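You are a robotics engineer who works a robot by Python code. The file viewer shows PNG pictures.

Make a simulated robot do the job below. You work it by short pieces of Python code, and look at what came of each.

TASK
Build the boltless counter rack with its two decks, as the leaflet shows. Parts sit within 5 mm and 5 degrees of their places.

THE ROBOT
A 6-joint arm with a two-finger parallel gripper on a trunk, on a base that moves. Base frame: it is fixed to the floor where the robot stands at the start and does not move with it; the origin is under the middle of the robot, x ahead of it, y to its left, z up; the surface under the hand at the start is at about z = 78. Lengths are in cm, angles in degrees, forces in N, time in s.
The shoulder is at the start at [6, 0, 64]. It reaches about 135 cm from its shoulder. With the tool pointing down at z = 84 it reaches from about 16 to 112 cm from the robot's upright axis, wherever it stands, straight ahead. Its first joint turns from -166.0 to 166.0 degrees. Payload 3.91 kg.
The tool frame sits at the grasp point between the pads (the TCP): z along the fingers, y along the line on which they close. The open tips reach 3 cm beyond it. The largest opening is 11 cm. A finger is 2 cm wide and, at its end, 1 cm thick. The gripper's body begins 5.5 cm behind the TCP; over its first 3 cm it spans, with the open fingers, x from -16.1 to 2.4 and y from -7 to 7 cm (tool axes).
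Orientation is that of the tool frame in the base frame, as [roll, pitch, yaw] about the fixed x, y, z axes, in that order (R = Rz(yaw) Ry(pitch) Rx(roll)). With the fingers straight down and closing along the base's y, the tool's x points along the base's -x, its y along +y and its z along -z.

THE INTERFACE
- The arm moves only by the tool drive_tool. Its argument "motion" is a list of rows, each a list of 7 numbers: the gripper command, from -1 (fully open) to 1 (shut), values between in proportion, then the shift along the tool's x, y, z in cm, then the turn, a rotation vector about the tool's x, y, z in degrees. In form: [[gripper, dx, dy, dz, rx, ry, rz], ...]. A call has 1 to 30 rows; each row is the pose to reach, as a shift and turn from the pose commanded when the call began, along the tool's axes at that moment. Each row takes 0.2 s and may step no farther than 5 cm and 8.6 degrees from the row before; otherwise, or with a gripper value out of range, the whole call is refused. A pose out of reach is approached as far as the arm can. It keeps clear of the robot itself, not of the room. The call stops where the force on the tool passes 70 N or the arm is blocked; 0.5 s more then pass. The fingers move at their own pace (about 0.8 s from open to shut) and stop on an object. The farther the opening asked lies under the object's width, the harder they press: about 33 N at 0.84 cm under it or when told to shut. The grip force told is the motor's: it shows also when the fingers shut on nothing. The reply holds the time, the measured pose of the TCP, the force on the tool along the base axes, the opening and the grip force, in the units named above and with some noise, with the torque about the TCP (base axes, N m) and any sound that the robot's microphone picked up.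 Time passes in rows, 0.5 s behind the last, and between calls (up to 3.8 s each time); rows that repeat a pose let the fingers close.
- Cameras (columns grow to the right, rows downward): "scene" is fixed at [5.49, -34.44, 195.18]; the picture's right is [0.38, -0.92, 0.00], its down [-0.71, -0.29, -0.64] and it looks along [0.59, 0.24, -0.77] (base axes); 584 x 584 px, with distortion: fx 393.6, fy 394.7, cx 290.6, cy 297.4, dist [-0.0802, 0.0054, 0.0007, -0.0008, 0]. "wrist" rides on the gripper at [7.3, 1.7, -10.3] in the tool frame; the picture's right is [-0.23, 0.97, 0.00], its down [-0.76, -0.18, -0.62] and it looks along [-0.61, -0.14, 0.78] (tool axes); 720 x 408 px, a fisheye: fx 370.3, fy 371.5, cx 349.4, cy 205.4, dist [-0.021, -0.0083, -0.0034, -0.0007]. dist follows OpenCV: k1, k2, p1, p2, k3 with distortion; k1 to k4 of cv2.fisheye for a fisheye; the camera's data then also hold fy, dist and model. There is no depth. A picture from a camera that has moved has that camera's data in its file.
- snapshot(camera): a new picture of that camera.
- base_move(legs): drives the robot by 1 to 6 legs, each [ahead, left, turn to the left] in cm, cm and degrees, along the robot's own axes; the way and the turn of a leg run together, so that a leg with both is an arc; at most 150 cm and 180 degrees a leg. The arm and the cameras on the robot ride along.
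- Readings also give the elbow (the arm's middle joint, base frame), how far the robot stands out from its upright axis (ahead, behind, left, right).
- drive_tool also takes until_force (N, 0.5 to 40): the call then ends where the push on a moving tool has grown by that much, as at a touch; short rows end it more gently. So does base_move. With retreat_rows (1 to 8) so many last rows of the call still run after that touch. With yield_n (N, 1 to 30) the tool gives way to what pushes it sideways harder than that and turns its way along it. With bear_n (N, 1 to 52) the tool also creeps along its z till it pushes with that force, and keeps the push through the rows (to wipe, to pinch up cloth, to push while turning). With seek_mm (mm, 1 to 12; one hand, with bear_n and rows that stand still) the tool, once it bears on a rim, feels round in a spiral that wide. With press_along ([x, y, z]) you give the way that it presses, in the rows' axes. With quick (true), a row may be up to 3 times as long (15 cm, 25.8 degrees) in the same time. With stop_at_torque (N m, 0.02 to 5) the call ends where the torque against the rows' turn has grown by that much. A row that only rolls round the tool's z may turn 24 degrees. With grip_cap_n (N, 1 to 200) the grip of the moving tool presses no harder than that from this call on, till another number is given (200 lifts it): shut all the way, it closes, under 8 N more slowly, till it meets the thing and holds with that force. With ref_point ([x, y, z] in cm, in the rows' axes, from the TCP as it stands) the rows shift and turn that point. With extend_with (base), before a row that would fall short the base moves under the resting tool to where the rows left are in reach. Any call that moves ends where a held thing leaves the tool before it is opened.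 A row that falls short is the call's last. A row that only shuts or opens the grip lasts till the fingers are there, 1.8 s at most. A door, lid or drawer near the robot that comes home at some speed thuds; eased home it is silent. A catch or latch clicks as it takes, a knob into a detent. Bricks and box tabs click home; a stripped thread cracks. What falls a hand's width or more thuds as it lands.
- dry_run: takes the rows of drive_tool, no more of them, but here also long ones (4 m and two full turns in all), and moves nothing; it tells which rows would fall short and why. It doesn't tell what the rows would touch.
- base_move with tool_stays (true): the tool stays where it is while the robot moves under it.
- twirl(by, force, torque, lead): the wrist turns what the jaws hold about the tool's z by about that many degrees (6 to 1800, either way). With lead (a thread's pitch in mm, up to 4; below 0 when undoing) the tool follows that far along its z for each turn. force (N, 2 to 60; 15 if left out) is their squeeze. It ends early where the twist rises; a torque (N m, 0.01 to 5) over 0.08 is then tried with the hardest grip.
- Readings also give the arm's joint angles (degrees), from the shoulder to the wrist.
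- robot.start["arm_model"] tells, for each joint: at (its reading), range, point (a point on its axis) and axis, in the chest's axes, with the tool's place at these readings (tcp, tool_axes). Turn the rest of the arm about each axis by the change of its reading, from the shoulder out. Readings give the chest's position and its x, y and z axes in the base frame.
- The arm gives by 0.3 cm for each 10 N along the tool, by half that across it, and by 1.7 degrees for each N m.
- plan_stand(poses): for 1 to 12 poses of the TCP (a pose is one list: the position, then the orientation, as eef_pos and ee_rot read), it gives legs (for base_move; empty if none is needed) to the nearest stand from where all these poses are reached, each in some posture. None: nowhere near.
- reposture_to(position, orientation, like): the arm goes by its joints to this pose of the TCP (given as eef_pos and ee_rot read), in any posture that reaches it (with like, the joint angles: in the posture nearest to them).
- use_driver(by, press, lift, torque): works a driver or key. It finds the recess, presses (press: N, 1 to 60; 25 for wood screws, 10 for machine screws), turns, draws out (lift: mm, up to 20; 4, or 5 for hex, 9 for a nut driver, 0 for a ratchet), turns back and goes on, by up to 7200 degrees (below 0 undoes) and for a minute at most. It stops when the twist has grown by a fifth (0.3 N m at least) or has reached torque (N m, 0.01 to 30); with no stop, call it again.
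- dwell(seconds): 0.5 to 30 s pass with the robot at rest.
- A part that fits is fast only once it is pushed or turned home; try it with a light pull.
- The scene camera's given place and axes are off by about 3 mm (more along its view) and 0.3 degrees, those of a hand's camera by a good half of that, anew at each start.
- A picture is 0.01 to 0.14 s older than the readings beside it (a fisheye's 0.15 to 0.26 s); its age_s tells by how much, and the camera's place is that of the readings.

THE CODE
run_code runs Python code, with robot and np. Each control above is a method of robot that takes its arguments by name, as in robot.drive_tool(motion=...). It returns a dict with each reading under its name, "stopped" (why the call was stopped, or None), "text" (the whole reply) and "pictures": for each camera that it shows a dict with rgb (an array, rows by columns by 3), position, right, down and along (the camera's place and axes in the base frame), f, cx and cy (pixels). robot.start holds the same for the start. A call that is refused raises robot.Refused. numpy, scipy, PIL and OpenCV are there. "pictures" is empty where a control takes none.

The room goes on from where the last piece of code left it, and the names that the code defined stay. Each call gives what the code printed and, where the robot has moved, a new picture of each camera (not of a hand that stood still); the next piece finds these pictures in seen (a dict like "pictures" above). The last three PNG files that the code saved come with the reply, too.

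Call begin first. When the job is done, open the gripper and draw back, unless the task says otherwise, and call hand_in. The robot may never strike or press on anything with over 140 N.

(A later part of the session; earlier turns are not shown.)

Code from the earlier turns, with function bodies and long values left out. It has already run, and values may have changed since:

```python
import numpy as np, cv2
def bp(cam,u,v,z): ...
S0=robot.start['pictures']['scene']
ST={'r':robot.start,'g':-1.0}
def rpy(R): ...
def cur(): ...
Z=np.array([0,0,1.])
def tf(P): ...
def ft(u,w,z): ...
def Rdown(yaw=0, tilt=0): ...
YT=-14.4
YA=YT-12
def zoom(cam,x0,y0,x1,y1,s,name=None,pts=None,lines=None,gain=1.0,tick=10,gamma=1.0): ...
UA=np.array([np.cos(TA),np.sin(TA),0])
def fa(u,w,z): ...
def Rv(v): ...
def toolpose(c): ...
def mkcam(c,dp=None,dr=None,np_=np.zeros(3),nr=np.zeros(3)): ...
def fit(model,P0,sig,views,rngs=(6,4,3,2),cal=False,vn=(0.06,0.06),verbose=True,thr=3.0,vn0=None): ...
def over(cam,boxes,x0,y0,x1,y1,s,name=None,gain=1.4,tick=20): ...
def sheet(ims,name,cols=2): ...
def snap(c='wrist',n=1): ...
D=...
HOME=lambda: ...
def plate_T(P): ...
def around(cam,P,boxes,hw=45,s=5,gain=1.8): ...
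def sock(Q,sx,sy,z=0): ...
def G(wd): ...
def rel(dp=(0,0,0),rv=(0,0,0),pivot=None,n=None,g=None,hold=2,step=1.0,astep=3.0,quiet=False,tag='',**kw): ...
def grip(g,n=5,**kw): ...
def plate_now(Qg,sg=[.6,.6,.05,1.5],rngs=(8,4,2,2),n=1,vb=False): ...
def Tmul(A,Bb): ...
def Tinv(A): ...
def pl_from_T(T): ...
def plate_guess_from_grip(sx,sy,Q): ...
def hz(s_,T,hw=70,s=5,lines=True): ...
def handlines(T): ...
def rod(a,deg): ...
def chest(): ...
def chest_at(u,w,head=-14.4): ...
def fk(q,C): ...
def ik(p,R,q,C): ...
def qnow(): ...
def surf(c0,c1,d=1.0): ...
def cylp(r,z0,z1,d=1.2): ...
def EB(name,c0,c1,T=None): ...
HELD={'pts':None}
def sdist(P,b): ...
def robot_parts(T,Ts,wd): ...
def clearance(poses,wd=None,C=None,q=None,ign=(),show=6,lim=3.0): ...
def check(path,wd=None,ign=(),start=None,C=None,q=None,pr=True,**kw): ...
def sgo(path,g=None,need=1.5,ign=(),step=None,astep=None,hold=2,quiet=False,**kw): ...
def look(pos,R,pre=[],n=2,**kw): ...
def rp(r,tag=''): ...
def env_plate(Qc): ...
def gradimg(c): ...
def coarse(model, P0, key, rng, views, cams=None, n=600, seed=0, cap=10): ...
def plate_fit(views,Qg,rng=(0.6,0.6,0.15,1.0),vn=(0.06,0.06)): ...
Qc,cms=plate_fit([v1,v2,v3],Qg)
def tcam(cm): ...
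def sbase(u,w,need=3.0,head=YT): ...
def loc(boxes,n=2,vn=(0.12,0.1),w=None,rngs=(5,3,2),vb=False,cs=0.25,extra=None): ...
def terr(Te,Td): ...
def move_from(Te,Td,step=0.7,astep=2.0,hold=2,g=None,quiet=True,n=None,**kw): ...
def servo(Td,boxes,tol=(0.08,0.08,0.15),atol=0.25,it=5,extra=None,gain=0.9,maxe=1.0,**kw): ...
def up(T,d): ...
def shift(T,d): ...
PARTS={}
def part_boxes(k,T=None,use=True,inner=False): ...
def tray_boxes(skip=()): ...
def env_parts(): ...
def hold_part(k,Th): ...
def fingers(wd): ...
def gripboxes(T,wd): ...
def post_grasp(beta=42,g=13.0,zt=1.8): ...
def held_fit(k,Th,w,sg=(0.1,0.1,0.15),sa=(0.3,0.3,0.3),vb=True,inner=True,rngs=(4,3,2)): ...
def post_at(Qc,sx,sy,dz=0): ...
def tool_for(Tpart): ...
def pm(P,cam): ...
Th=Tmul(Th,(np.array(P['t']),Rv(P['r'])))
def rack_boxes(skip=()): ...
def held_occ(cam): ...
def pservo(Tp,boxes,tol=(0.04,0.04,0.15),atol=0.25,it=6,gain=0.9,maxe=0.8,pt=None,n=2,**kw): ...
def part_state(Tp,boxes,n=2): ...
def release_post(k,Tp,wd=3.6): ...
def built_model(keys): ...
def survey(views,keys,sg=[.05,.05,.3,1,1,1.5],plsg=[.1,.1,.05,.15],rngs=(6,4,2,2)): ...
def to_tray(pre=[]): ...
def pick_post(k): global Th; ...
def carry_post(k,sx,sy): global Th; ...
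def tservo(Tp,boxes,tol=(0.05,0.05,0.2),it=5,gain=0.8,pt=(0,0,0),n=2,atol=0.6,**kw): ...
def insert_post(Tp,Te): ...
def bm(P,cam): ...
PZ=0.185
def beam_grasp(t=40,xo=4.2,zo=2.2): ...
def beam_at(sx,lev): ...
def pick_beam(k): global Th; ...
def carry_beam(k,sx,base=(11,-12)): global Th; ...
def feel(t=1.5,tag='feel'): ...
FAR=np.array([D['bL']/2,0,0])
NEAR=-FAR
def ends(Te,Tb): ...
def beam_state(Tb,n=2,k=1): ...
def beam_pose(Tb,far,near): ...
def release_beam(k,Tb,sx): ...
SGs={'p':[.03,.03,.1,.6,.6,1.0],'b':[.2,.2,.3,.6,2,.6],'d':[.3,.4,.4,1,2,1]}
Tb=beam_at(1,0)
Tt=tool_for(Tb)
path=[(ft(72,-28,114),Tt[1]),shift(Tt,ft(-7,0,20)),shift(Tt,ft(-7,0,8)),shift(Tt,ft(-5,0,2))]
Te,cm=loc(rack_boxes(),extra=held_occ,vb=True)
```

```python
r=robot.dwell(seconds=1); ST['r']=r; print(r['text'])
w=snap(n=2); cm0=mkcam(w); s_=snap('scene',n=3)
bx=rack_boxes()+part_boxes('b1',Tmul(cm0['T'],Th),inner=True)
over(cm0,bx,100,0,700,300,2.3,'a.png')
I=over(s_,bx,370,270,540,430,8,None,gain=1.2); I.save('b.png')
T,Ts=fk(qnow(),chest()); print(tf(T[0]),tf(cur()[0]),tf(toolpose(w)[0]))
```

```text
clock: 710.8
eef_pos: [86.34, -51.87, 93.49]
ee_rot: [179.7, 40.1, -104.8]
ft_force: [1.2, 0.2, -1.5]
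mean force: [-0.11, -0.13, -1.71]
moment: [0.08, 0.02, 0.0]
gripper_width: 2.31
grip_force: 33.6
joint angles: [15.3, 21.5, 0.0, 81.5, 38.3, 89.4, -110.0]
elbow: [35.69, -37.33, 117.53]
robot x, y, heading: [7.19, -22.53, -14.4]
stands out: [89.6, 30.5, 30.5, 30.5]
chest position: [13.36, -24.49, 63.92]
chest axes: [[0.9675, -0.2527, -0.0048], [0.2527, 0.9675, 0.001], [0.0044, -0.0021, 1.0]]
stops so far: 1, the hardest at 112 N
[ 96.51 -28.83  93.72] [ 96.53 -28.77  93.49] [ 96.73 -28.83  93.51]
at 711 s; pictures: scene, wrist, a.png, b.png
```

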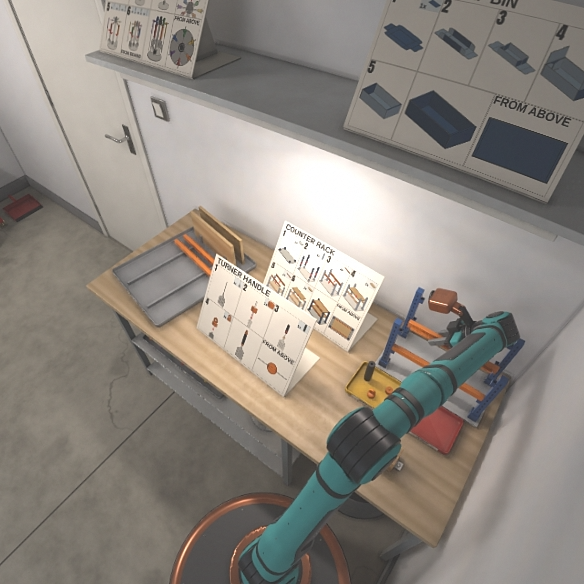

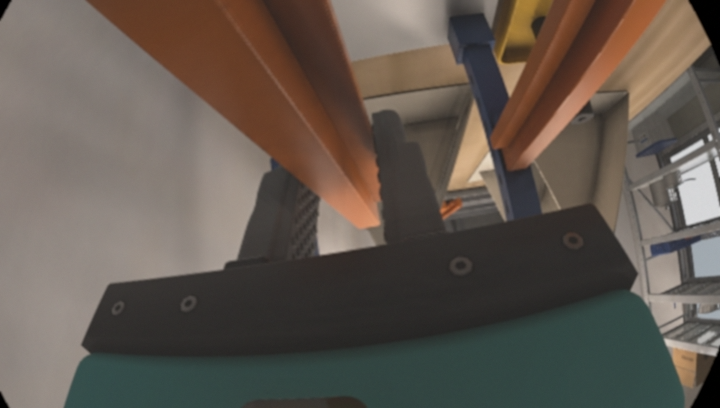

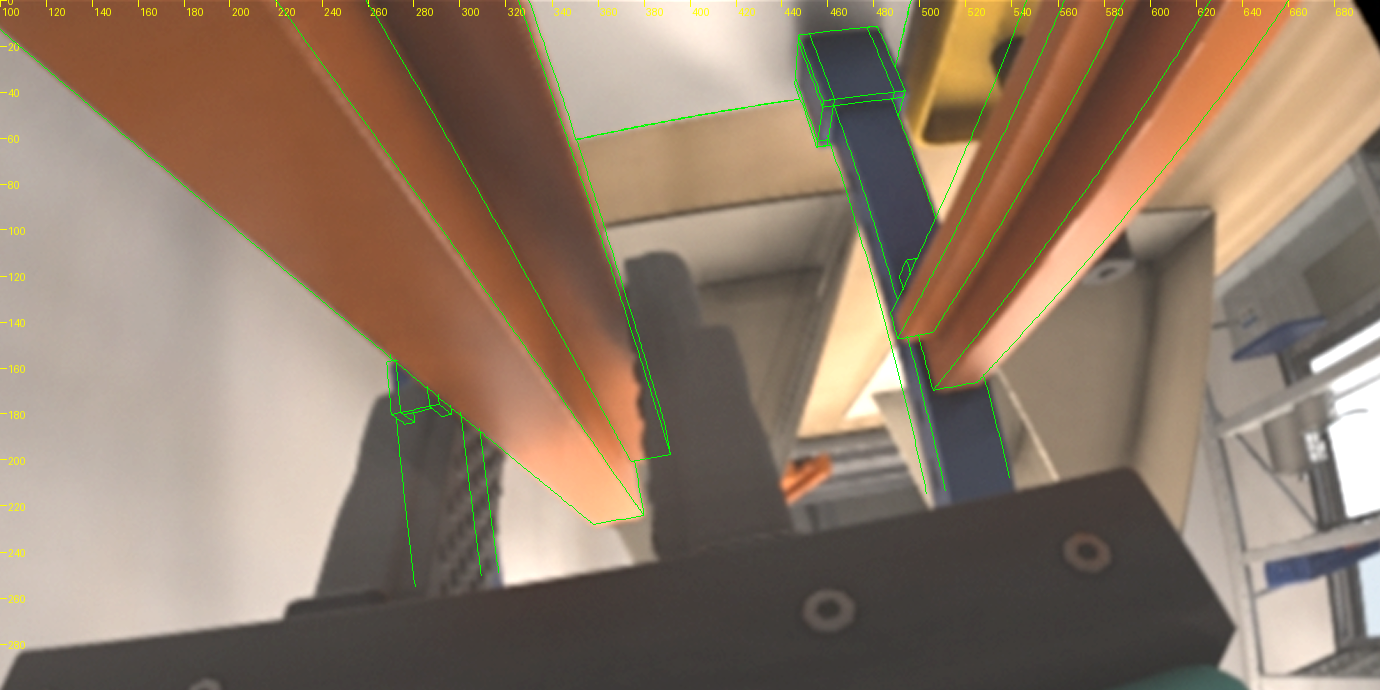

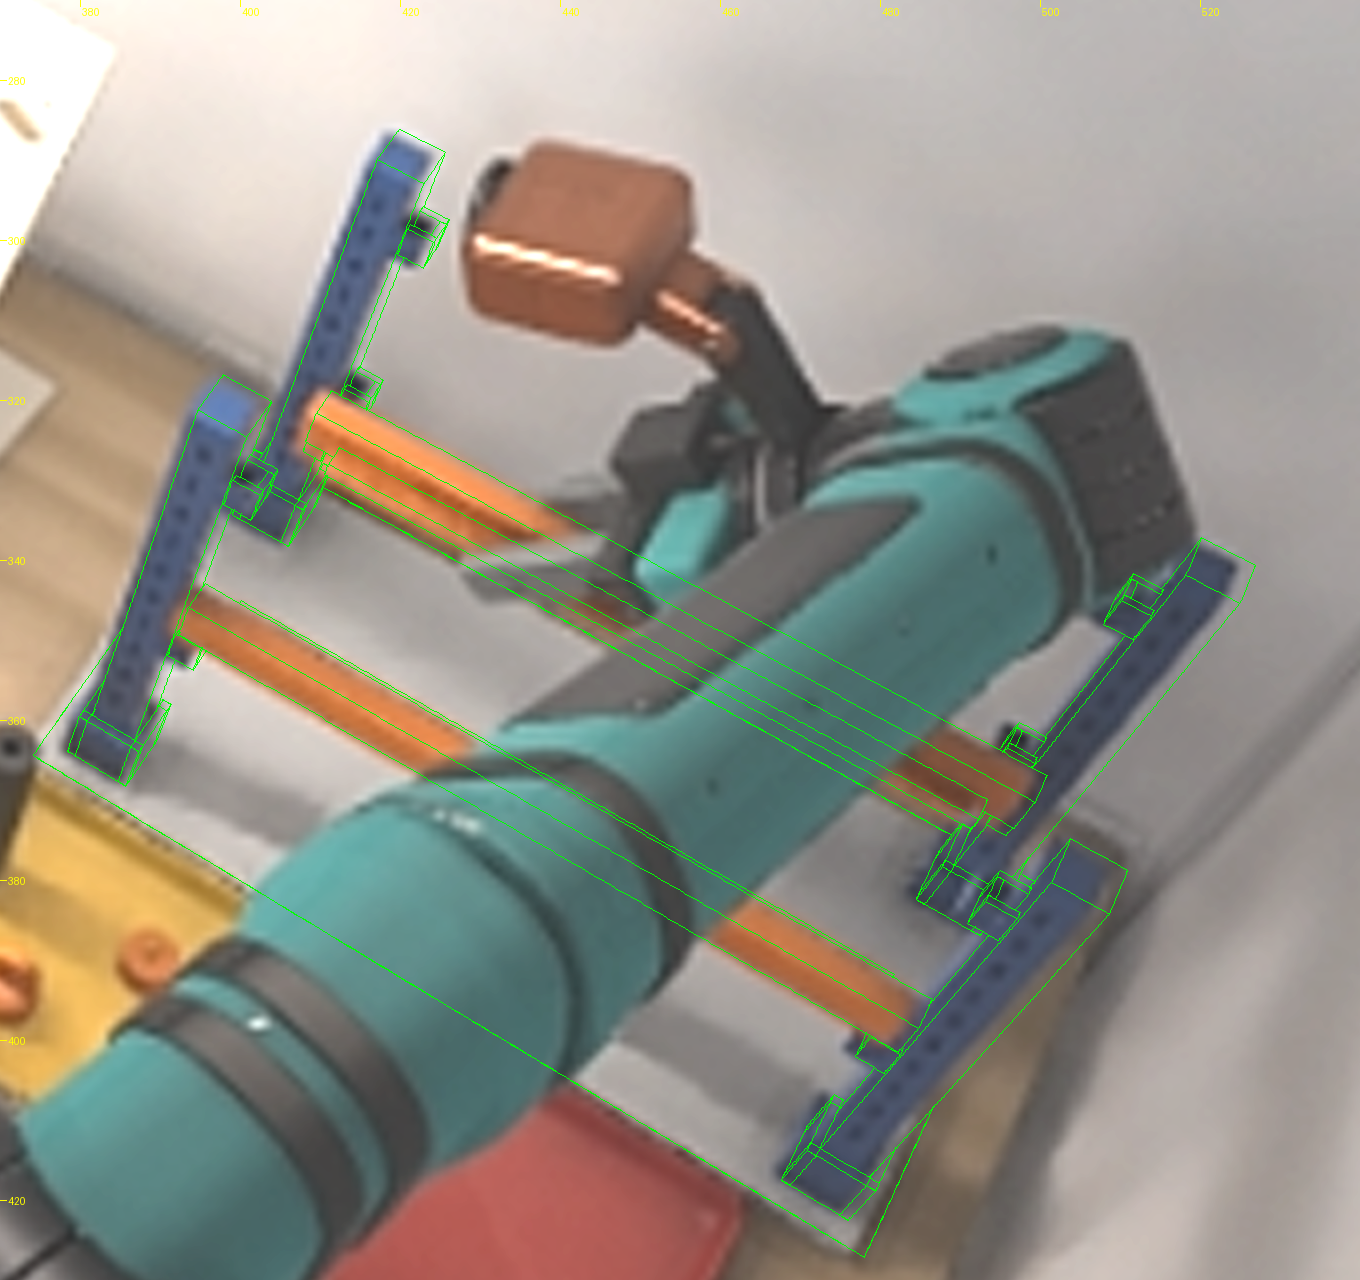

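```python
_snap=snap
def snap(c='wrist',n=1):
    if c=='wrist':
        keep=ST['r']; r=robot.dwell(seconds=0.5); ST['r']=r
    return _snap(c,n)
def beam_enter(Tb,sx,hz=1.7):
    i=-sx; a=-sx   # i: +u is inside for the front row; a: w sign away from far post
    Te,cm,f,nn=beam_state(Tb)
    T1=tool_for(beam_pose(Tb,(3*i,0.5*a,hz),(4.5*i,0.5*a,hz))); T2=tool_for(beam_pose(Tb,(0,0.5*a,hz),(2.8*i,0.5*a,hz)))
    print(clearance([T1,T2])['near'])
    r=move_from(Te,T1,until_force=3); assert not r['stopped']; Te,cm,f,nn=beam_state(Tb)
    r=move_from(Te,T2,until_force=2.5,step=0.3); assert not r['stopped']; Te,cm,f,nn=beam_state(Tb)
    r=rel(Tb[1][:,0]*1.1,n=18,until_force=2); 
    Te,cm,f,nn=beam_state(Tb); F,M=feel()
    assert r['stopped'] or abs(F[1])>0.8
    w0=f[1]+0.04*a
    r=move_from(Te,tool_for(beam_pose(Tb,(0,w0,hz),(0,w0,hz))),n=14,until_force=2.5,quiet=False)
    Te,cm,f,nn=beam_state(Tb,k=2); F,M=feel()
    return r,Te,cm,f,nn,F
r,Te,cm,f,nn,F=beam_enter(Tb,1)
over(cm,rack_boxes()+part_boxes('b1',Tmul(Te,Th),inner=True),280,0,660,270,3.6,'a.png')
```

```text
far [-4.97 -0.03  1.87] near [-4.88 -0.03  1.94] roll 0.19
[(0.5, 'held', 'part_p1_0', 1), (0.7, 'held', 'part_p1_1', 1), (1.1, 'held', 'part_p2_0', 1), (1.7, 'held', 'part_p2_1', 1), (2.3, 'wrist', 'part_p2_0', 1), (2.5, 'body', 'backwall', 1)]
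  far [-2.99 -0.43  1.67] near [-4.47 -0.38  1.55] roll -0.24
  far [ 0.05 -0.6   1.76] near [-2.79 -0.44  1.74] roll 0.01
 uwz [100.66 -28.29  93.34] rot [-179.9, 39.9, -110.2] F [-0.3 -2.1 -2. ] M [-0.02  0.04  0.03] w 2.31 gf 32.7 stopped in row 17: FORCE 
  far [0.1  0.26 1.76] near [-2.72  0.42  1.81] roll -0.01
feel uwz [100.66 -28.3   93.35] rot [-179.9, 40.0, -110.4] F [-0.1 -1.4 -1.6] M [0.02 0.01 0.  ] w 2.31 gf 32.9  
 uwz [101.44 -28.48  93.25] rot [-179.6, 40.2, -104.6] F [-0.3  0.1 -1.4] M [ 0.07 -0.01  0.  ] w 2.31 gf 32.7  
  far [-0.11  0.19  1.75] near [-0.06  0.19  1.69] roll -0.26
feel uwz [101.45 -28.48  93.24] rot [-179.6, 40.2, -104.6] F [ 0.1  0.1 -1.6] M [0.06 0.02 0.01] w 2.31 gf 33.0
at 728 s; pictures: scene, wrist, a.png
```

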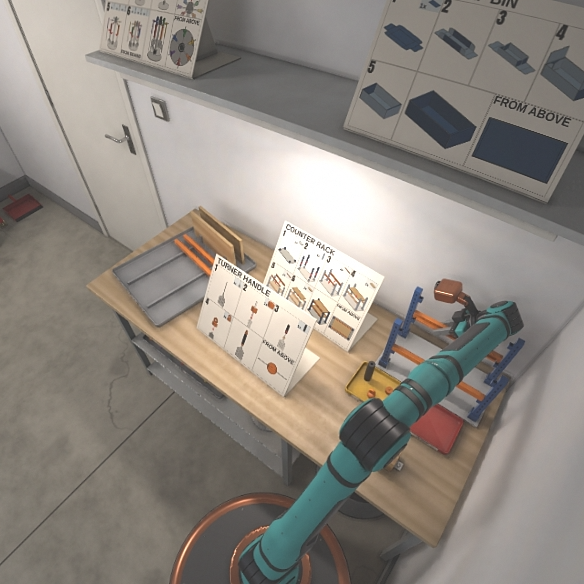

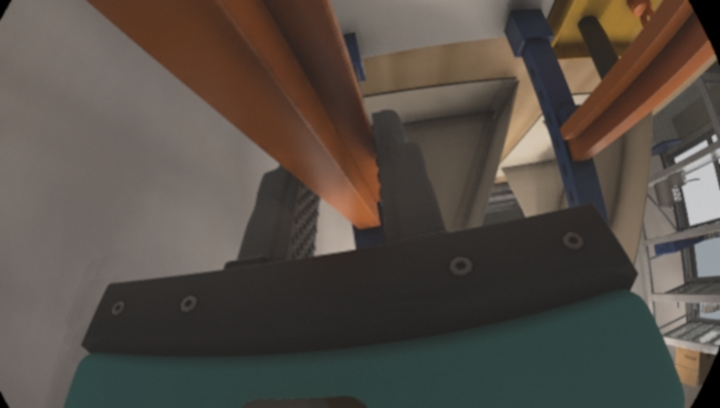

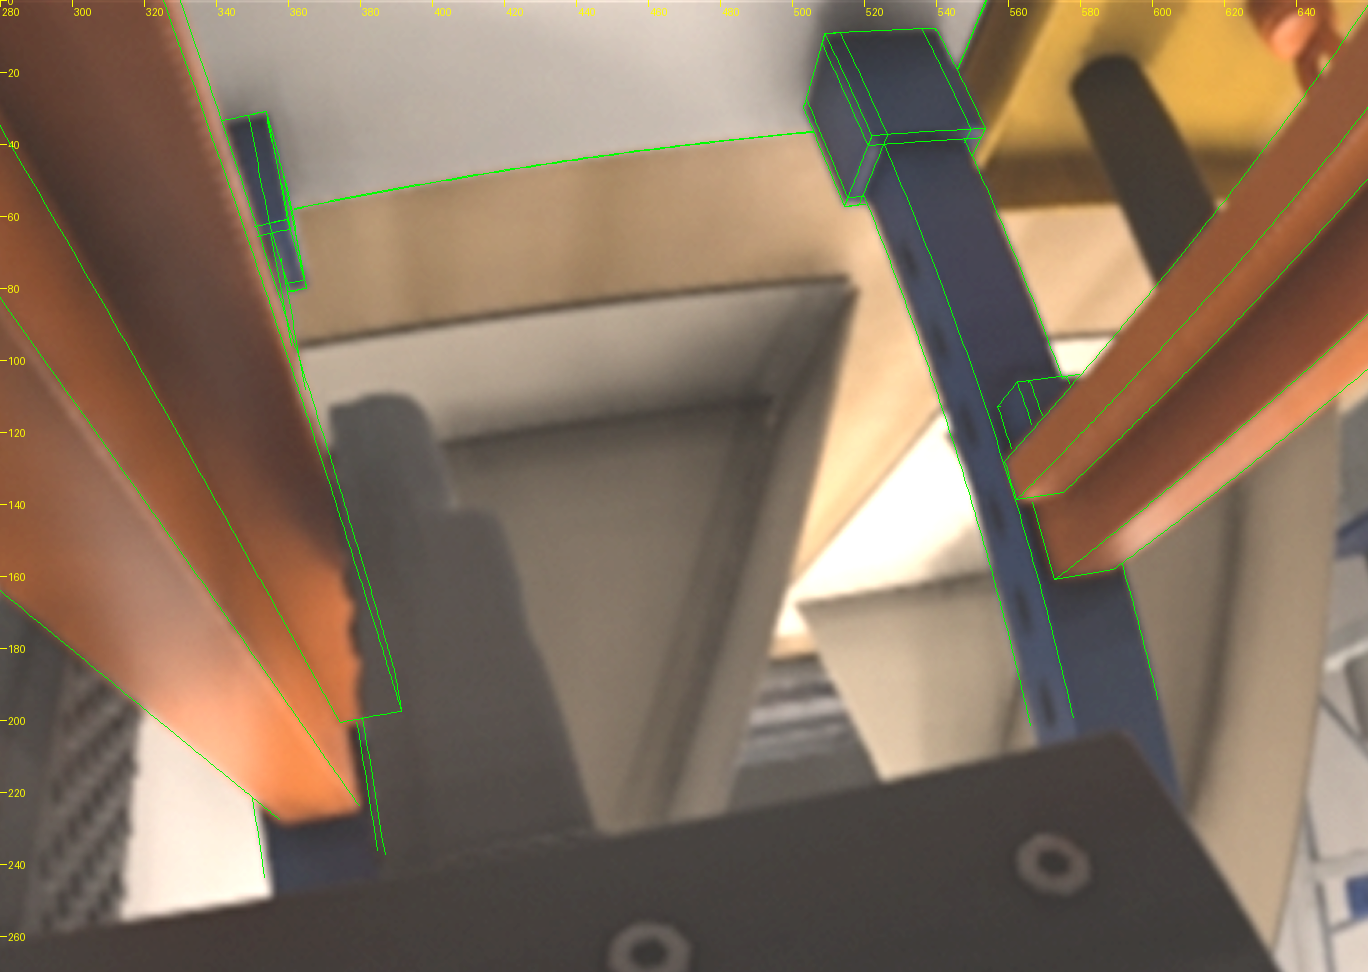

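```python
r=rel(ft(0.04,-0.07,0),n=2,until_force=2.5)
r=rel([0,0,-1.3],n=16,until_force=3)
Te,cm,f,nn=beam_state(Tb); feel()
if not r['stopped'] and max(f[2],nn[2])<0.6:
    r=rel([0,0,-1.3],n=12,until_force=14)
    Te,cm,f,nn=beam_state(Tb); feel()
    Th2,_=held_fit('b1',Th,cm['raw'],sg=(.03,.05,.05),sa=(.5,.3,.2))
```

```text
uwz [101.45 -28.48  93.24] rot [-179.6, 40.2, -104.6] F [-0.  -0.1 -1.8] M [ 0.01  0.01 -0.02] w 2.31 gf 32.8  
 uwz [101.57 -28.59  92.24] rot [-179.6, 39.4, -104.5] F [0.3 0.4 1.5] M [-0.46  0.03 -0.04] w 2.31 gf 33.2  
  far [-0.08  0.2   0.44] near [-0.05  0.21  0.86] roll -0.28
feel uwz [101.51 -28.53  92.07] rot [-179.6, 40.1, -104.4] F [-0.2  0.1 -0.6] M [ 0.09 -0.03  0.02] w 2.31 gf 32.9
at 735 s; pictures: scene, wrist
```

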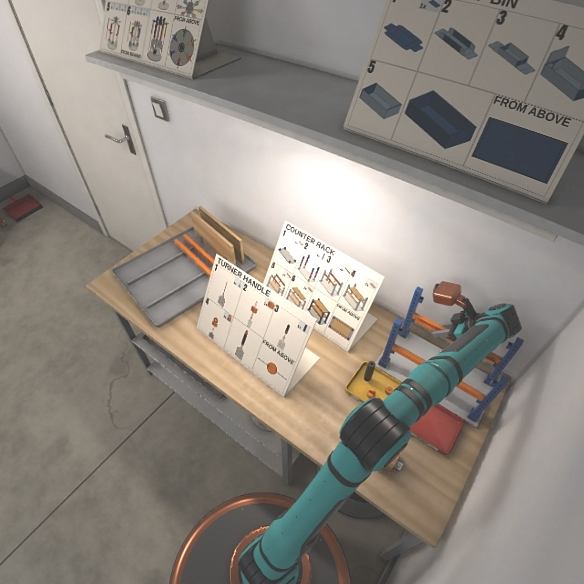

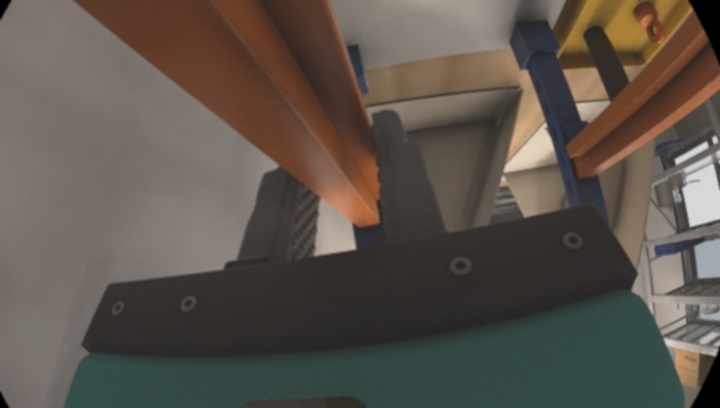

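```python
w=snap(n=3)
def held_pivot_fit(k,Th,w,piv=(5.2,0.5,0.8),sa=(.3,1.5,.2),sg=(.02,.03,.05)):
    piv=np.array(piv)
    def TT(P): return Tmul(Th,(np.array(P['t'])+piv-Rv(P['r'])@piv,Rv(P['r'])))
    def m(P,cam): return part_boxes(k,Tmul(cam['T'],TT(P)))
    P,cm,x=fit(m,dict(t=[0,0,0.],r=[0,0,0.]),dict(t=list(sg),r=list(sa)),[w],rngs=(6,4,3,2),vn=(1e-4,1e-4),thr=2); return TT(P),cm[0]
Th2,c2=held_pivot_fit('b1',Th,w); hold_part('b1',Th2)
Te,cm,f,nn=beam_state(Tb); feel()
over(cm,rack_boxes()+part_boxes('b1',Tmul(Te,Th2),inner=True),180,60,440,270,5,'a.png')
```

```text
n 57 med|r| 0.28 inl 0.7
   t [0.001, 0.006, 0.006] +- [0.02, 0.01, 0.02]
   r [-0.008, 0.608, 0.062] +- [0.26, 0.12, 0.11]
  far [-0.08  0.23  0.44] near [0.05 0.23 0.71] roll -0.23
feel uwz [101.52 -28.54  92.07] rot [-179.6, 40.1, -104.4] F [ 0.2  0.  -1.6] M [ 0.08 -0.01  0.  ] w 2.31 gf 32.4
at 738 s; pictures: scene, wrist, a.png
```

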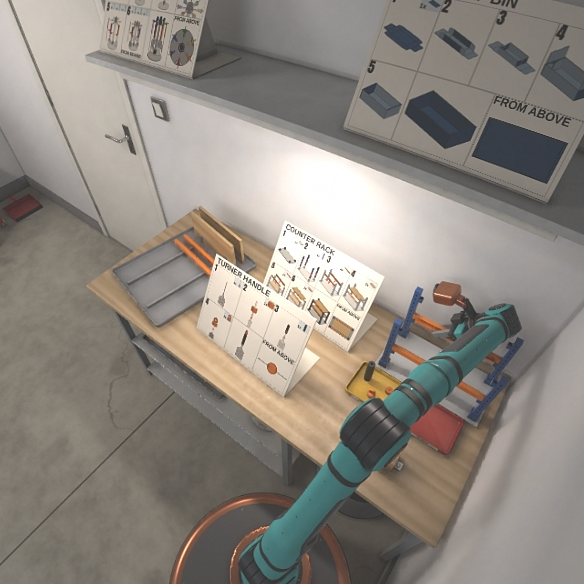

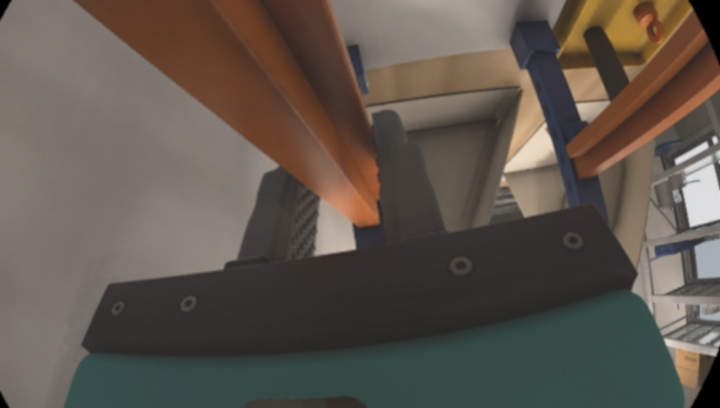

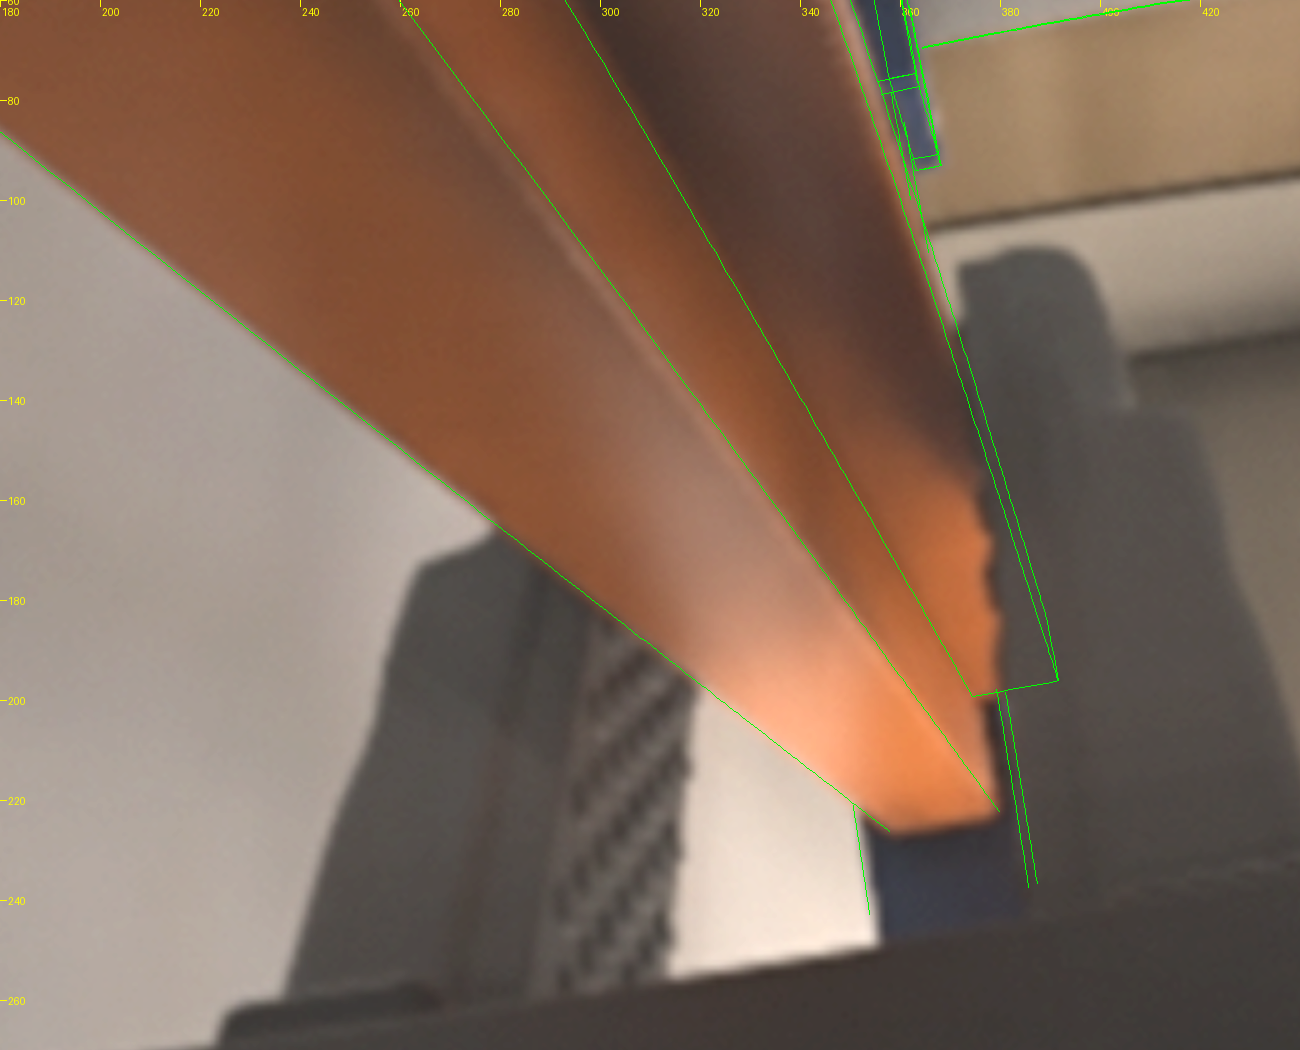

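```python
r=move_from(Te,tool_for(beam_pose(Tb,(f[0],f[1],0.25),(nn[0],f[1],0.25))),n=6,until_force=3,quiet=False)
Te,cm,f,nn=beam_state(Tb); feel()
if not r['stopped'] and max(f[2],nn[2])<0.55:
    r=rel([0,0,-1.3],n=12,until_force=14)
    Th2,c2=held_pivot_fit('b1',Th2,snap(n=2)); hold_part('b1',Th2)
    Te,cm,f,nn=beam_state(Tb); feel()
```

```text
uwz [101.5  -28.65  91.74] rot [179.9, 40.8, -104.9] F [ 0.2  0.1 -1.5] M [0.06 0.04 0.03] w 2.31 gf 32.2  
  far [-0.06  0.21  0.18] near [0.05 0.22 0.15] roll 0.09
feel uwz [101.5  -28.65  91.75] rot [179.9, 40.8, -104.9] F [-0.1 -0.1 -1.5] M [ 0.05  0.01 -0.01] w 2.31 gf 33.0  
 uwz [101.41 -28.69  91.56] rot [179.9, 41.1, -104.9] F [ 0.1 -1.9  1.8] M [0.21 0.02 0.01] w 2.31 gf 33.3 stopped in row 9: FORCE 
n 58 med|r| 0.27 inl 0.76
   t [0.001, 0.005, 0.004] +- [0.02, 0.01, 0.01]
   r [-0.001, -0.027, 0.036] +- [0.26, 0.12, 0.11]
  far [-0.06  0.16  0.05] near [ 0.03  0.16 -0.18] roll 0.16
feel uwz [101.42 -28.61  91.53] rot [179.9, 41.1, -104.9] F [-0.2 -1.8  1.2] M [0.23 0.01 0.01] w 2.31 gf 33.4
at 747 s; pictures: scene, wrist
```

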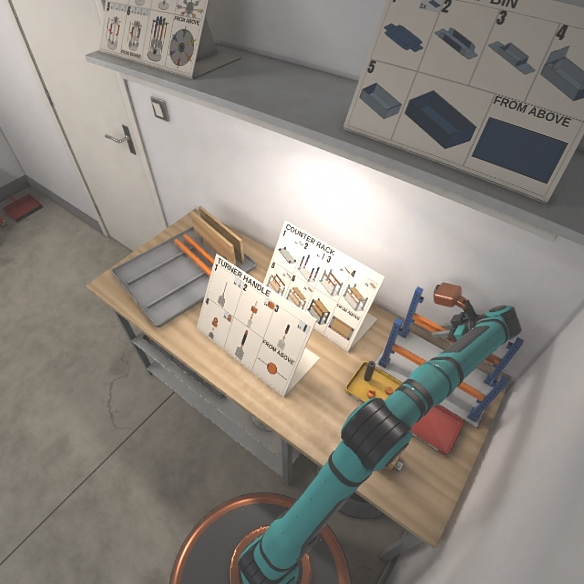

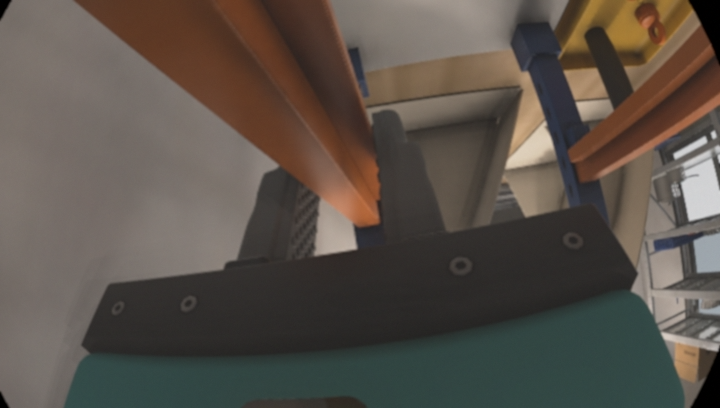

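```python
release_beam('b1',Tb,1)
va=snap(n=2); p,R=cur()
sgo([(p+[0,0,17],R),(ft(82,-33,114),Rdown(YT+80,10)),(ft(80,-33,112),Rdown(YT,5))],g=-1.0)
vb=snap(n=2)
vc=look(ft(88,-33,104),Rdown(YT,5))
vd=look(ft(89,-33,99),Rdown(YT,8))
P,cms,bx=survey([va,vb,vc,vd],['p0','p1','p2','p3','b0','b1'],sg=SGs)
over(cms[2],bx,40,0,700,290,2.1,'a.png')
sheet([around(cms[3],Tb[0]+Tb[1]@e,bx,35,10,gain=1.6) for e in (FAR,NEAR)],'b.png')
```

```text
grip uwz [101.57 -28.52  91.49] rot [179.7, 40.5, -105.1] F [ 0.  -0.1  0.5] M [ 0.01  0.01 -0.01] w 3.34 gf 0.0  
 uwz [101.47 -28.57  95.12] rot [179.7, 40.5, -105.1] F [-0.   0.2  0.1] M [-0.01  0.02  0.02] w 3.34 gf 0.1  
 uwz [ 96.5  -28.6   95.68] rot [179.7, 40.5, -105.1] F [ 0.1  0.4 -0.2] M [0.   0.   0.04] w 3.34 gf 0.0  
 uwz [ 79.97 -32.93 111.88] rot [179.7, 5.1, 165.4] F [-0.6 -0.3 -0.4] M [ 0.05 -0.03  0.02] w 10.98 gf 0.2  
n 2134 med|r| 0.23 inl 0.86
   pl [94.511, -33.065, 78.985, -0.485] +- [0.02, 0.03, 0.03, 0.05]
   p0 [-0.013, -0.003, 0.039, -0.077, -0.076, 0.233] +- [0.02, 0.03, 0.05, 0.13, 0.11, 0.45]
   p1 [0.004, 0.0, -0.017, -0.016, 0.157, -0.38] +- [0.03, 0.03, 0.09, 0.54, 0.22, 0.75]
   p2 [-0.004, -0.008, 0.01, 0.064, 0.079, -0.395] +- [0.03, 0.03, 0.09, 0.31, 0.42, 0.89]
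   p3 [0.02, 0.003, -0.012, -0.115, 0.015, 0.804] +- [0.02, 0.03, 0.05, 0.19, 0.11, 0.38]
   b0 [-0.033, 0.05, 0.027, 0.016, 0.382, -0.015] +- [0.02, 0.04, 0.03, 0.12, 0.31, 0.07]
   b1 [0.095, -0.102, -0.118, 0.004, -0.615, 0.035] +- [0.05, 0.08, 0.05, 0.3, 0.6, 0.29]
at 765 s; pictures: scene, wrist, a.png, b.png
```

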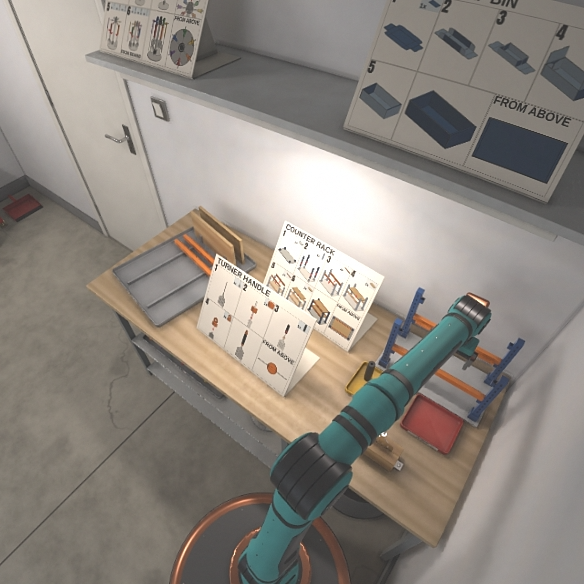

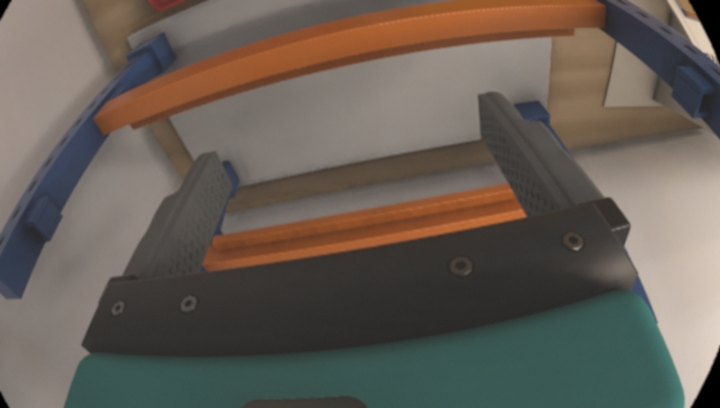

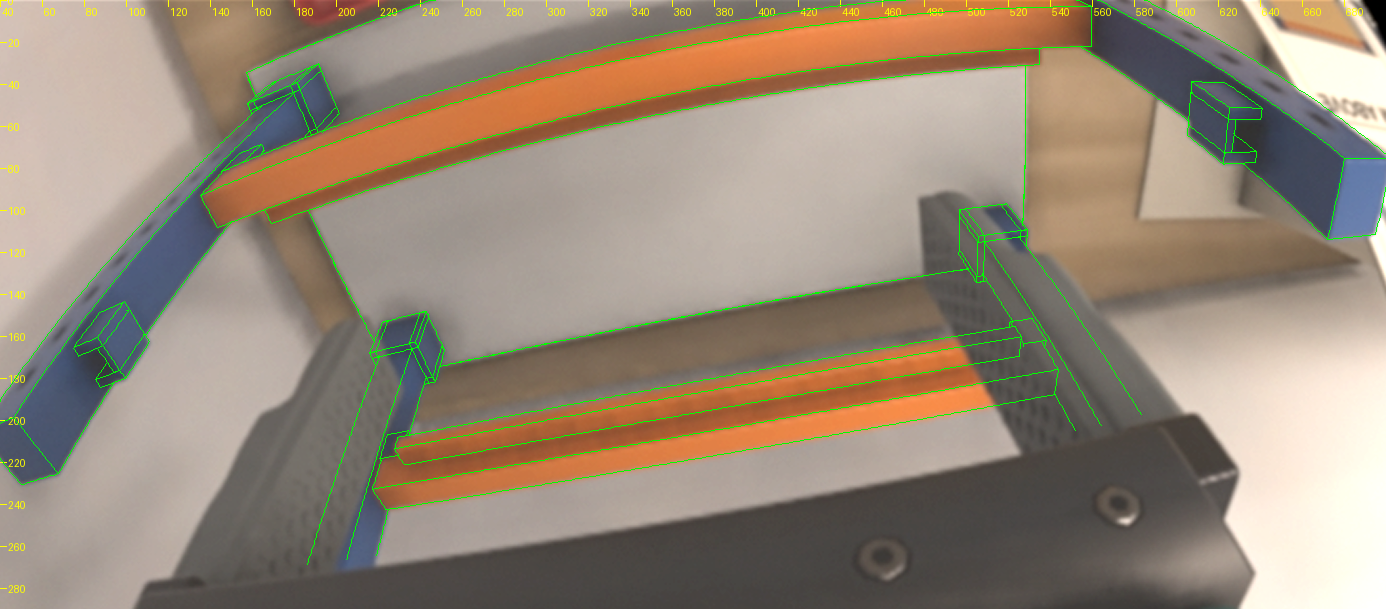

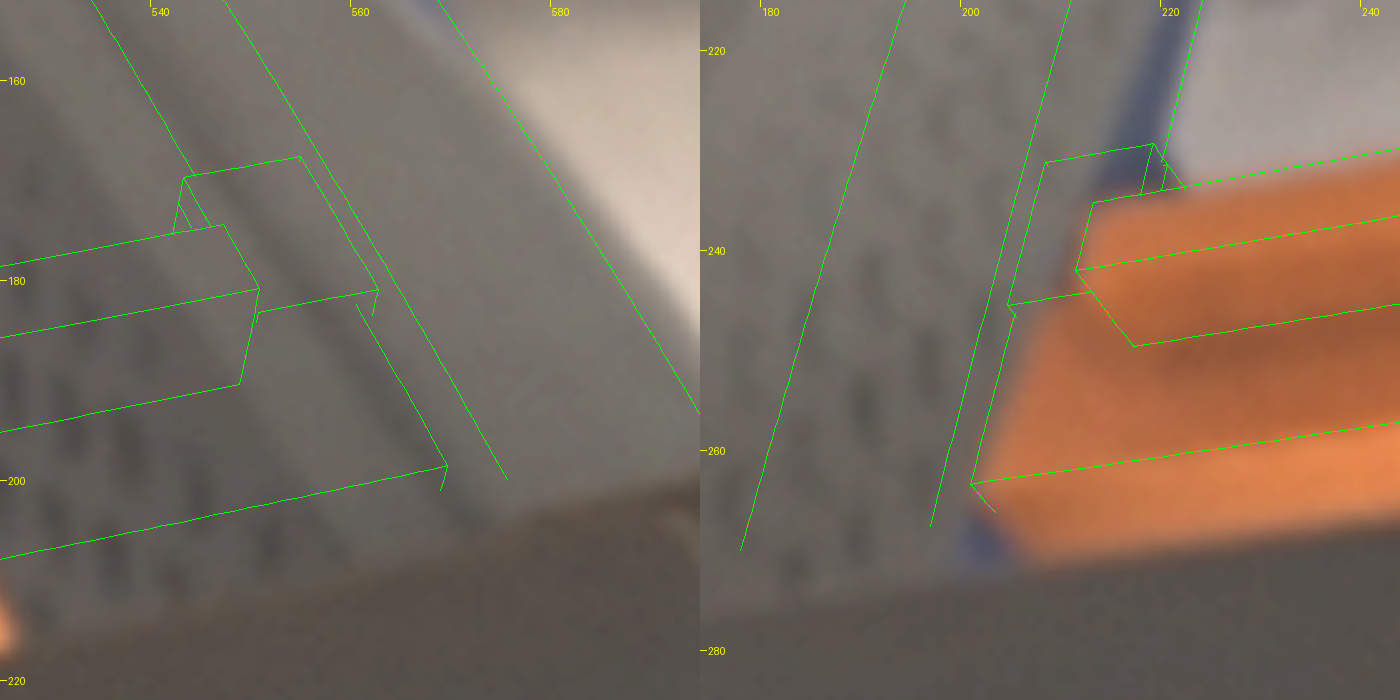

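```python
EB('tang',(59.6,-29.6,94),(60.8,-28.4,103.4))
def rack_T(lev):
    T=plate_T(Qc); return (T[0]+Z*(PZ+(D['k1'] if lev==0 else D['k2'])+D['lh']),T[1])
def deck_pose(lev,Au,Az,th,w=0):
    # deck frame: x along +w, y toward the near (gripped) edge, z = x cross y (up normal)
    T=rack_T(lev); a=np.radians(th); y=np.array([-np.cos(a),0,np.sin(a)]); x=np.array([0,1.,0]); z=np.cross(x,y)
    c=np.array([Au,w,Az])+y*D['dW']/2+z*D['dt']/2
    return Tmul(T,(c,np.stack([x,y,z],1)))
print(deck_pose(0,6.3,0,25)[1][:,2], PARTS['d0'][1][:,2],UA)
def deck_grasp(off=3.3,d=2.0):
    return (np.array([off,D['dW']/2+3-d,0]),np.stack([[1,0,0],[0,0,1.],[0,-1,0]],1))
GD=deck_grasp(); print(np.linalg.det(GD[1]),rpy(Tmul(PARTS['d0'],GD)[1]))
sv=dict(HELD); 
HELD['pts']=np.vstack([surf(-b[2],b[2],0.5)@b[1].T+b[0] for b in part_boxes('d0',Tinv(GD))])
way=[(2,24,50),(5.0,16,48),(5.0,3,45),(5.6,2,32),(5.9,0.7,25)]
for b_ in [(5,15),(10,10),(0,20),(8,0),(12,20)]:
    path=[Tmul(deck_pose(0,*a),GD) for a in way]; C=chest_at(*b_)
    q0,e=ik(*path[0],np.array([35,10,80,40,50,30.]),C)
    print(b_,q0); check(path[1:],start=path[0],C=C,q=q0,wd=1.2,show=7)
HELD.update(sv)
```

```text
[ 0.41 -0.11  0.91] [ 0.9  -0.44  0.  ] [ 0.9  -0.44  0.  ]
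1.0 [179.92   0.    64.07]
(5, 15) [34.95 24.94 42.21 21.67 79.11 57.9 ]
  chk n 17 {'min': 0.4, 'near': [(0.4, 'held', 'part_p1_0', 16), (0.4, 'held', 'part_p2_0', 16), (0.5, 'held', 'part_p0_0', 16), (0.5, 'held', 'part_p3_0', 16), (0.6, 'held', 'part_b1_0', 16), (0.7, 'held', 'part_b1_1', 16), (0.9, 'held', 'part_p0_2', 15)], 'marg': 38.6, 'err': 0.0, 'jump': 9.8, 'q': array([37.43, 15.32, 94.02, 73.49, 34.59,  2.05]), 'j5min': 35}
(10, 10) [33.95 15.52 56.34 21.52 74.4  57.02]
  chk n 17 {'min': 0.4, 'near': [(0.4, 'held', 'part_p1_0', 16), (0.4, 'held', 'part_p2_0', 16), (0.5, 'held', 'part_p0_0', 16), (0.5, 'held', 'part_p3_0', 16), (0.6, 'held', 'part_b1_0', 16), (0.7, 'held', 'part_b1_1', 16), (0.9, 'held', 'part_p0_2', 15)], 'marg': 43.0, 'err': 0.0, 'jump': 10.2, 'q': array([ 36.62,   8.81, 102.59,  76.45,  33.32,  -1.18]), 'j5min': 33}
(0, 20) [35.78 37.3  21.57 21.57 87.09 60.29]
  chk n 17 {'min': 0.4, 'near': [(0.4, 'held', 'part_p1_0', 16), (0.4, 'held', 'part_p2_0', 16), (0.5, 'held', 'part_p0_0', 16), (0.5, 'held', 'part_p3_0', 16), (0.6, 'held', 'part_b1_0', 16), (0.7, 'held', 'part_b1_1', 16), (0.9, 'held', 'part_p0_2', 15)], 'marg': 18.7, 'err': 0.0, 'jump': 9.2, 'q': array([38.09, 22.02, 84.41, 69.68, 36.11,  6.48]), 'j5min': 36}
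(8, 0) [25.94 11.69 61.57 16.98 70.55 64.09]
  chk n 17 {'min': 0.4, 'near': [(0.4, 'held', 'part_p1_0', 16), (0.4, 'held', 'part_p2_0', 16), (0.5, 'held', 'part_p0_0', 16), (0.5, 'held', 'part_p3_0', 16), (0.6, 'held', 'part_b1_0', 16), (0.7, 'held', 'part_b1_1', 16), (0.9, 'held', 'part_p0_2', 15)], 'marg': 40.2, 'err': 0.0, 'jump': 13.4, 'q': array([ 28.16,   5.41, 106.78,  77.84,  25.48,   0.84]), 'j5min': 25}
(12, 20) [41.12 21.36 47.79 25.11 79.56 51.74]
  chk n 17 {'min': 0.4, 'near': [(0.4, 'held', 'part_p1_0', 16), (0.4, 'held', 'part_p2_0', 16), (0.5, 'held', 'part_p0_0', 16), (0.5, 'held', 'part_p3_0', 16), (0.6, 'held', 'part_b1_0', 16), (0.7, 'held', 'part_b1_1', 16), (0.9, 'held', 'part_p0_2', 15)], 'marg': 38.0, 'err': 0.0, 'jump': 8.6, 'q': array([44.06, 13.41, 96.6 , 74.35, 40.4 , -1.84]), 'j5min': 40}
at 765 s; pictures: none, as the robot has not moved
```

```python
OFF=3.7; GD=deck_grasp(OFF)
def ramp_pose(lev,Au,th,al,d,wd,w=0,du=0):
    T=rack_T(lev); t=np.radians(th); a=np.radians(al)
    N=np.array([Au-D['dW']*np.cos(t)+du,w+OFF,D['dW']*np.sin(t)]); z=np.array([np.cos(a),0,-np.sin(a)]); y=np.array([np.sin(a),0,np.cos(a)])
    return Tmul(T,(N+y*wd/2-z*(3-d),np.stack([[0,1.,0],y,z],1)))
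def Acorner(th): return 6.85-D['dt']*np.sin(np.radians(th))
for b_ in [(10,10),(8,18)]:
    C=chest_at(*b_); path=[Tmul(deck_pose(0,*a),GD) for a in way]+[Tmul(deck_pose(0,Acorner(25),0,25),GD)]
    q0,e=ik(*path[0],np.array([35,10,80,40,50,30.]),C); i1=check(path[1:],start=path[0],C=C,q=q0,wd=1.2,show=7,lim=4)
    p2=[ramp_pose(0,6.34,25,25,2,5),ramp_pose(0,6.34,24,60,2,5),ramp_pose(0,6.34,20,60,0.8,5),ramp_pose(0,6.6,12,60,0.8,5),ramp_pose(0,6.6,8,60,0,5),ramp_pose(0,6.6,8,60,-0.3,5,du=-0.5)]
    check(p2[1:],start=p2[0],C=C,q=i1['q'],wd=5,show=7,lim=4)
Tg=Tmul(PARTS['d0'],GD); print(clearance([Tg],wd=2.6,C=chest_at(8,62),q=np.array([-10,20,90,0,70,100.]),show=8))
Tg=Tmul(PARTS['d1'],GD); print(clearance([Tg],wd=2.6,C=chest_at(8,62),q=np.array([-10,20,90,0,70,100.]),show=8,lim=5))
```

```text
chk n 18 {'min': 1.4, 'near': [(1.4, 'forearm', 'tang', 17), (2.8, 'housing', 'part_p3_0', 17), (2.8, 'wrist', 'tang', 16), (2.9, 'housing', 'part_p3_2', 17), (3.4, 'fingers', 'part_b0_0', 17)], 'marg': 43.2, 'err': 0.0, 'jump': 10.3, 'q': array([ 36.12,   9.13, 102.97,  77.49,  32.71,  -2.2 ]), 'j5min': 33}
  chk n 11 {'min': 0.1, 'near': [(0.1, 'fingers', 'part_b0_0', 9), (1.5, 'fingers', 'part_b0_1', 9), (1.6, 'housing', 'part_p3_2', 8), (2.1, 'cam', 'part_p0_0', 8), (2.6, 'housing', 'part_p3_0', 8)], 'marg': 48.2, 'err': 0.0, 'jump': 10.7, 'q': array([32.39, 13.83, 87.84, 19.  , 53.89, 50.13]), 'j5min': 34}
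  chk n 18 {'min': 1.5, 'near': [(1.5, 'forearm', 'tang', 17), (2.8, 'housing', 'part_p3_0', 17), (2.8, 'wrist', 'tang', 16), (2.9, 'housing', 'part_p3_2', 17), (3.4, 'fingers', 'part_b0_0', 17)], 'marg': 38.2, 'err': 0.0, 'jump': 9.1, 'q': array([40.28, 15.16, 94.99, 74.63, 36.94, -0.53]), 'j5min': 37}
  chk n 11 {'min': 0.1, 'near': [(0.1, 'fingers', 'part_b0_0', 9), (1.5, 'fingers', 'part_b0_1', 9), (1.6, 'housing', 'part_p3_2', 8), (2.1, 'cam', 'part_p0_0', 8), (2.6, 'housing', 'part_p3_0', 8)], 'marg': 55.4, 'err': 0.0, 'jump': 9.6, 'q': array([36.5 , 19.99, 79.24, 20.29, 57.55, 46.52]), 'j5min': 38}
{'min': 0.7, 'near': [(0.7, 'fingers', 'part_d0_0', 0), (1.3, 'fingers', 'part_d1_0', 0)], 'marg': 34.2, 'err': 0.0, 'jump': 0.0, 'q': array([ -6.22,  21.7 ,  77.57,  -0.03,  80.79, 107.75]), 'j5min': 81}
{'min': 0.7, 'near': [(0.7, 'fingers', 'part_d1_0', 0), (1.3, 'fingers', 'part_d0_0', 0), (3.8, 'body', 'backwall', 0), (4.2, 'cam', 'backwall', 0)], 'marg': 32.0, 'err': 0.0, 'jump': 0.0, 'q': array([ -5.53,  26.28,  70.63,  -0.07,  83.02, 107.07]), 'j5min': 83}
at 765 s; pictures: none, as the robot has not moved
```

```python
def pick_deck(k):
    global Th
    Tg=Tmul(PARTS[k],GD)
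    sgo([(fa(68,88,112),Rdown(YA-85,0)),up(Tg,14),up(Tg,8)],g=G(2.5),quiet=True)
    Te,cm=loc(tray_boxes(),vb=True); print(terr(Te,up(Tg,8)))
    r=move_from(Te,up(Tg,3.0),until_force=5); assert not r['stopped']
    Te,cm=servo(up(Tg,3.0),tray_boxes(),tol=(0.1,0.12,0.2),atol=0.45,it=3)
    r=move_from(Te,Tg,step=0.5,until_force=4,quiet=False); assert not r['stopped']
    Te0,cm0=loc(tray_boxes()); print('before grip',terr(Te0,Tg))
    grip(1.0,6)
    Te,cm=loc(tray_boxes()); print('at grasp',terr(Te,Tg))
    Th0=Tmul(Tinv(Te),PARTS[k])
    r=rel([0,0,5],step=0.4,until_force=12); assert not r['stopped']; W1=snap(n=3); feel()
    Th,cm1=held_fit(k,Th0,W1,sg=(0.1,0.1,0.05),sa=(0.5,0.4,0.5)); hold_part(k,Th)
    over(cm1,part_boxes(k,Tmul(cm1['T'],Th),inner=True),100,0,600,280,2.6,'a.png',gain=1.2)
to_tray([(ft(84,-33,112),Rdown(YT,5))])
pick_deck('d0')
```

```text
base uwz [ 57.48  67.23 119.8 ] rot [179.8, 4.9, 120.8] F [0.4 0.3 0. ] M [0.   0.02 0.  ] w 10.98 gf 0.2  
  base at [ 8.06 60.67  0.  ] -14.6 tcp [ 57.48  67.23 119.8 ]
n 204 med|r| 0.31 inl 0.88
(array([-0.12, -0.15, -0.06]), array([ 0.06,  0.06, -0.22]))
  servo err [-0.13  0.03 -0.16] [ 0.12 -0.05 -0.28]
  servo err [ 0.03 -0.09 -0.05] [-0.24 -0.33  0.29]
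 uwz [94.19 70.61 92.75] rot [179.6, 0.0, 63.7] F [-0.1  0.2 -0.1] M [-0.02 -0.01  0.  ] w 2.53 gf 0.0  
before grip (array([-0.05,  0.04,  0.04]), array([-0.17,  0.27,  0.27]))
grip uwz [94.15 70.61 92.74] rot [179.8, -0.1, 63.9] F [-1.2  0.6  0.8] M [0.15 0.1  0.01] w 1.15 gf 33.6  
at grasp (array([0.06, 0.17, 0.05]), array([-0.21,  0.14,  0.17]))
 uwz [94.26 70.69 97.7 ] rot [179.6, -0.1, 63.8] F [-0.2  0.1 -2.8] M [ 0.1   0.01 -0.02] w 1.15 gf 33.0  
feel uwz [94.27 70.7  97.7 ] rot [179.6, -0.1, 63.8] F [ 0.1  0.1 -3. ] M [ 0.13 -0.01 -0.02] w 1.15 gf 33.3  
n 17 med|r| 0.23 inl 0.65
   t [0.0, -0.015, 0.006] +- [0.1, 0.09, 0.03]
   r [-0.064, 0.133, 0.022] +- [0.17, 0.26, 0.49]
at 794 s; pictures: scene, wrist, a.png
```

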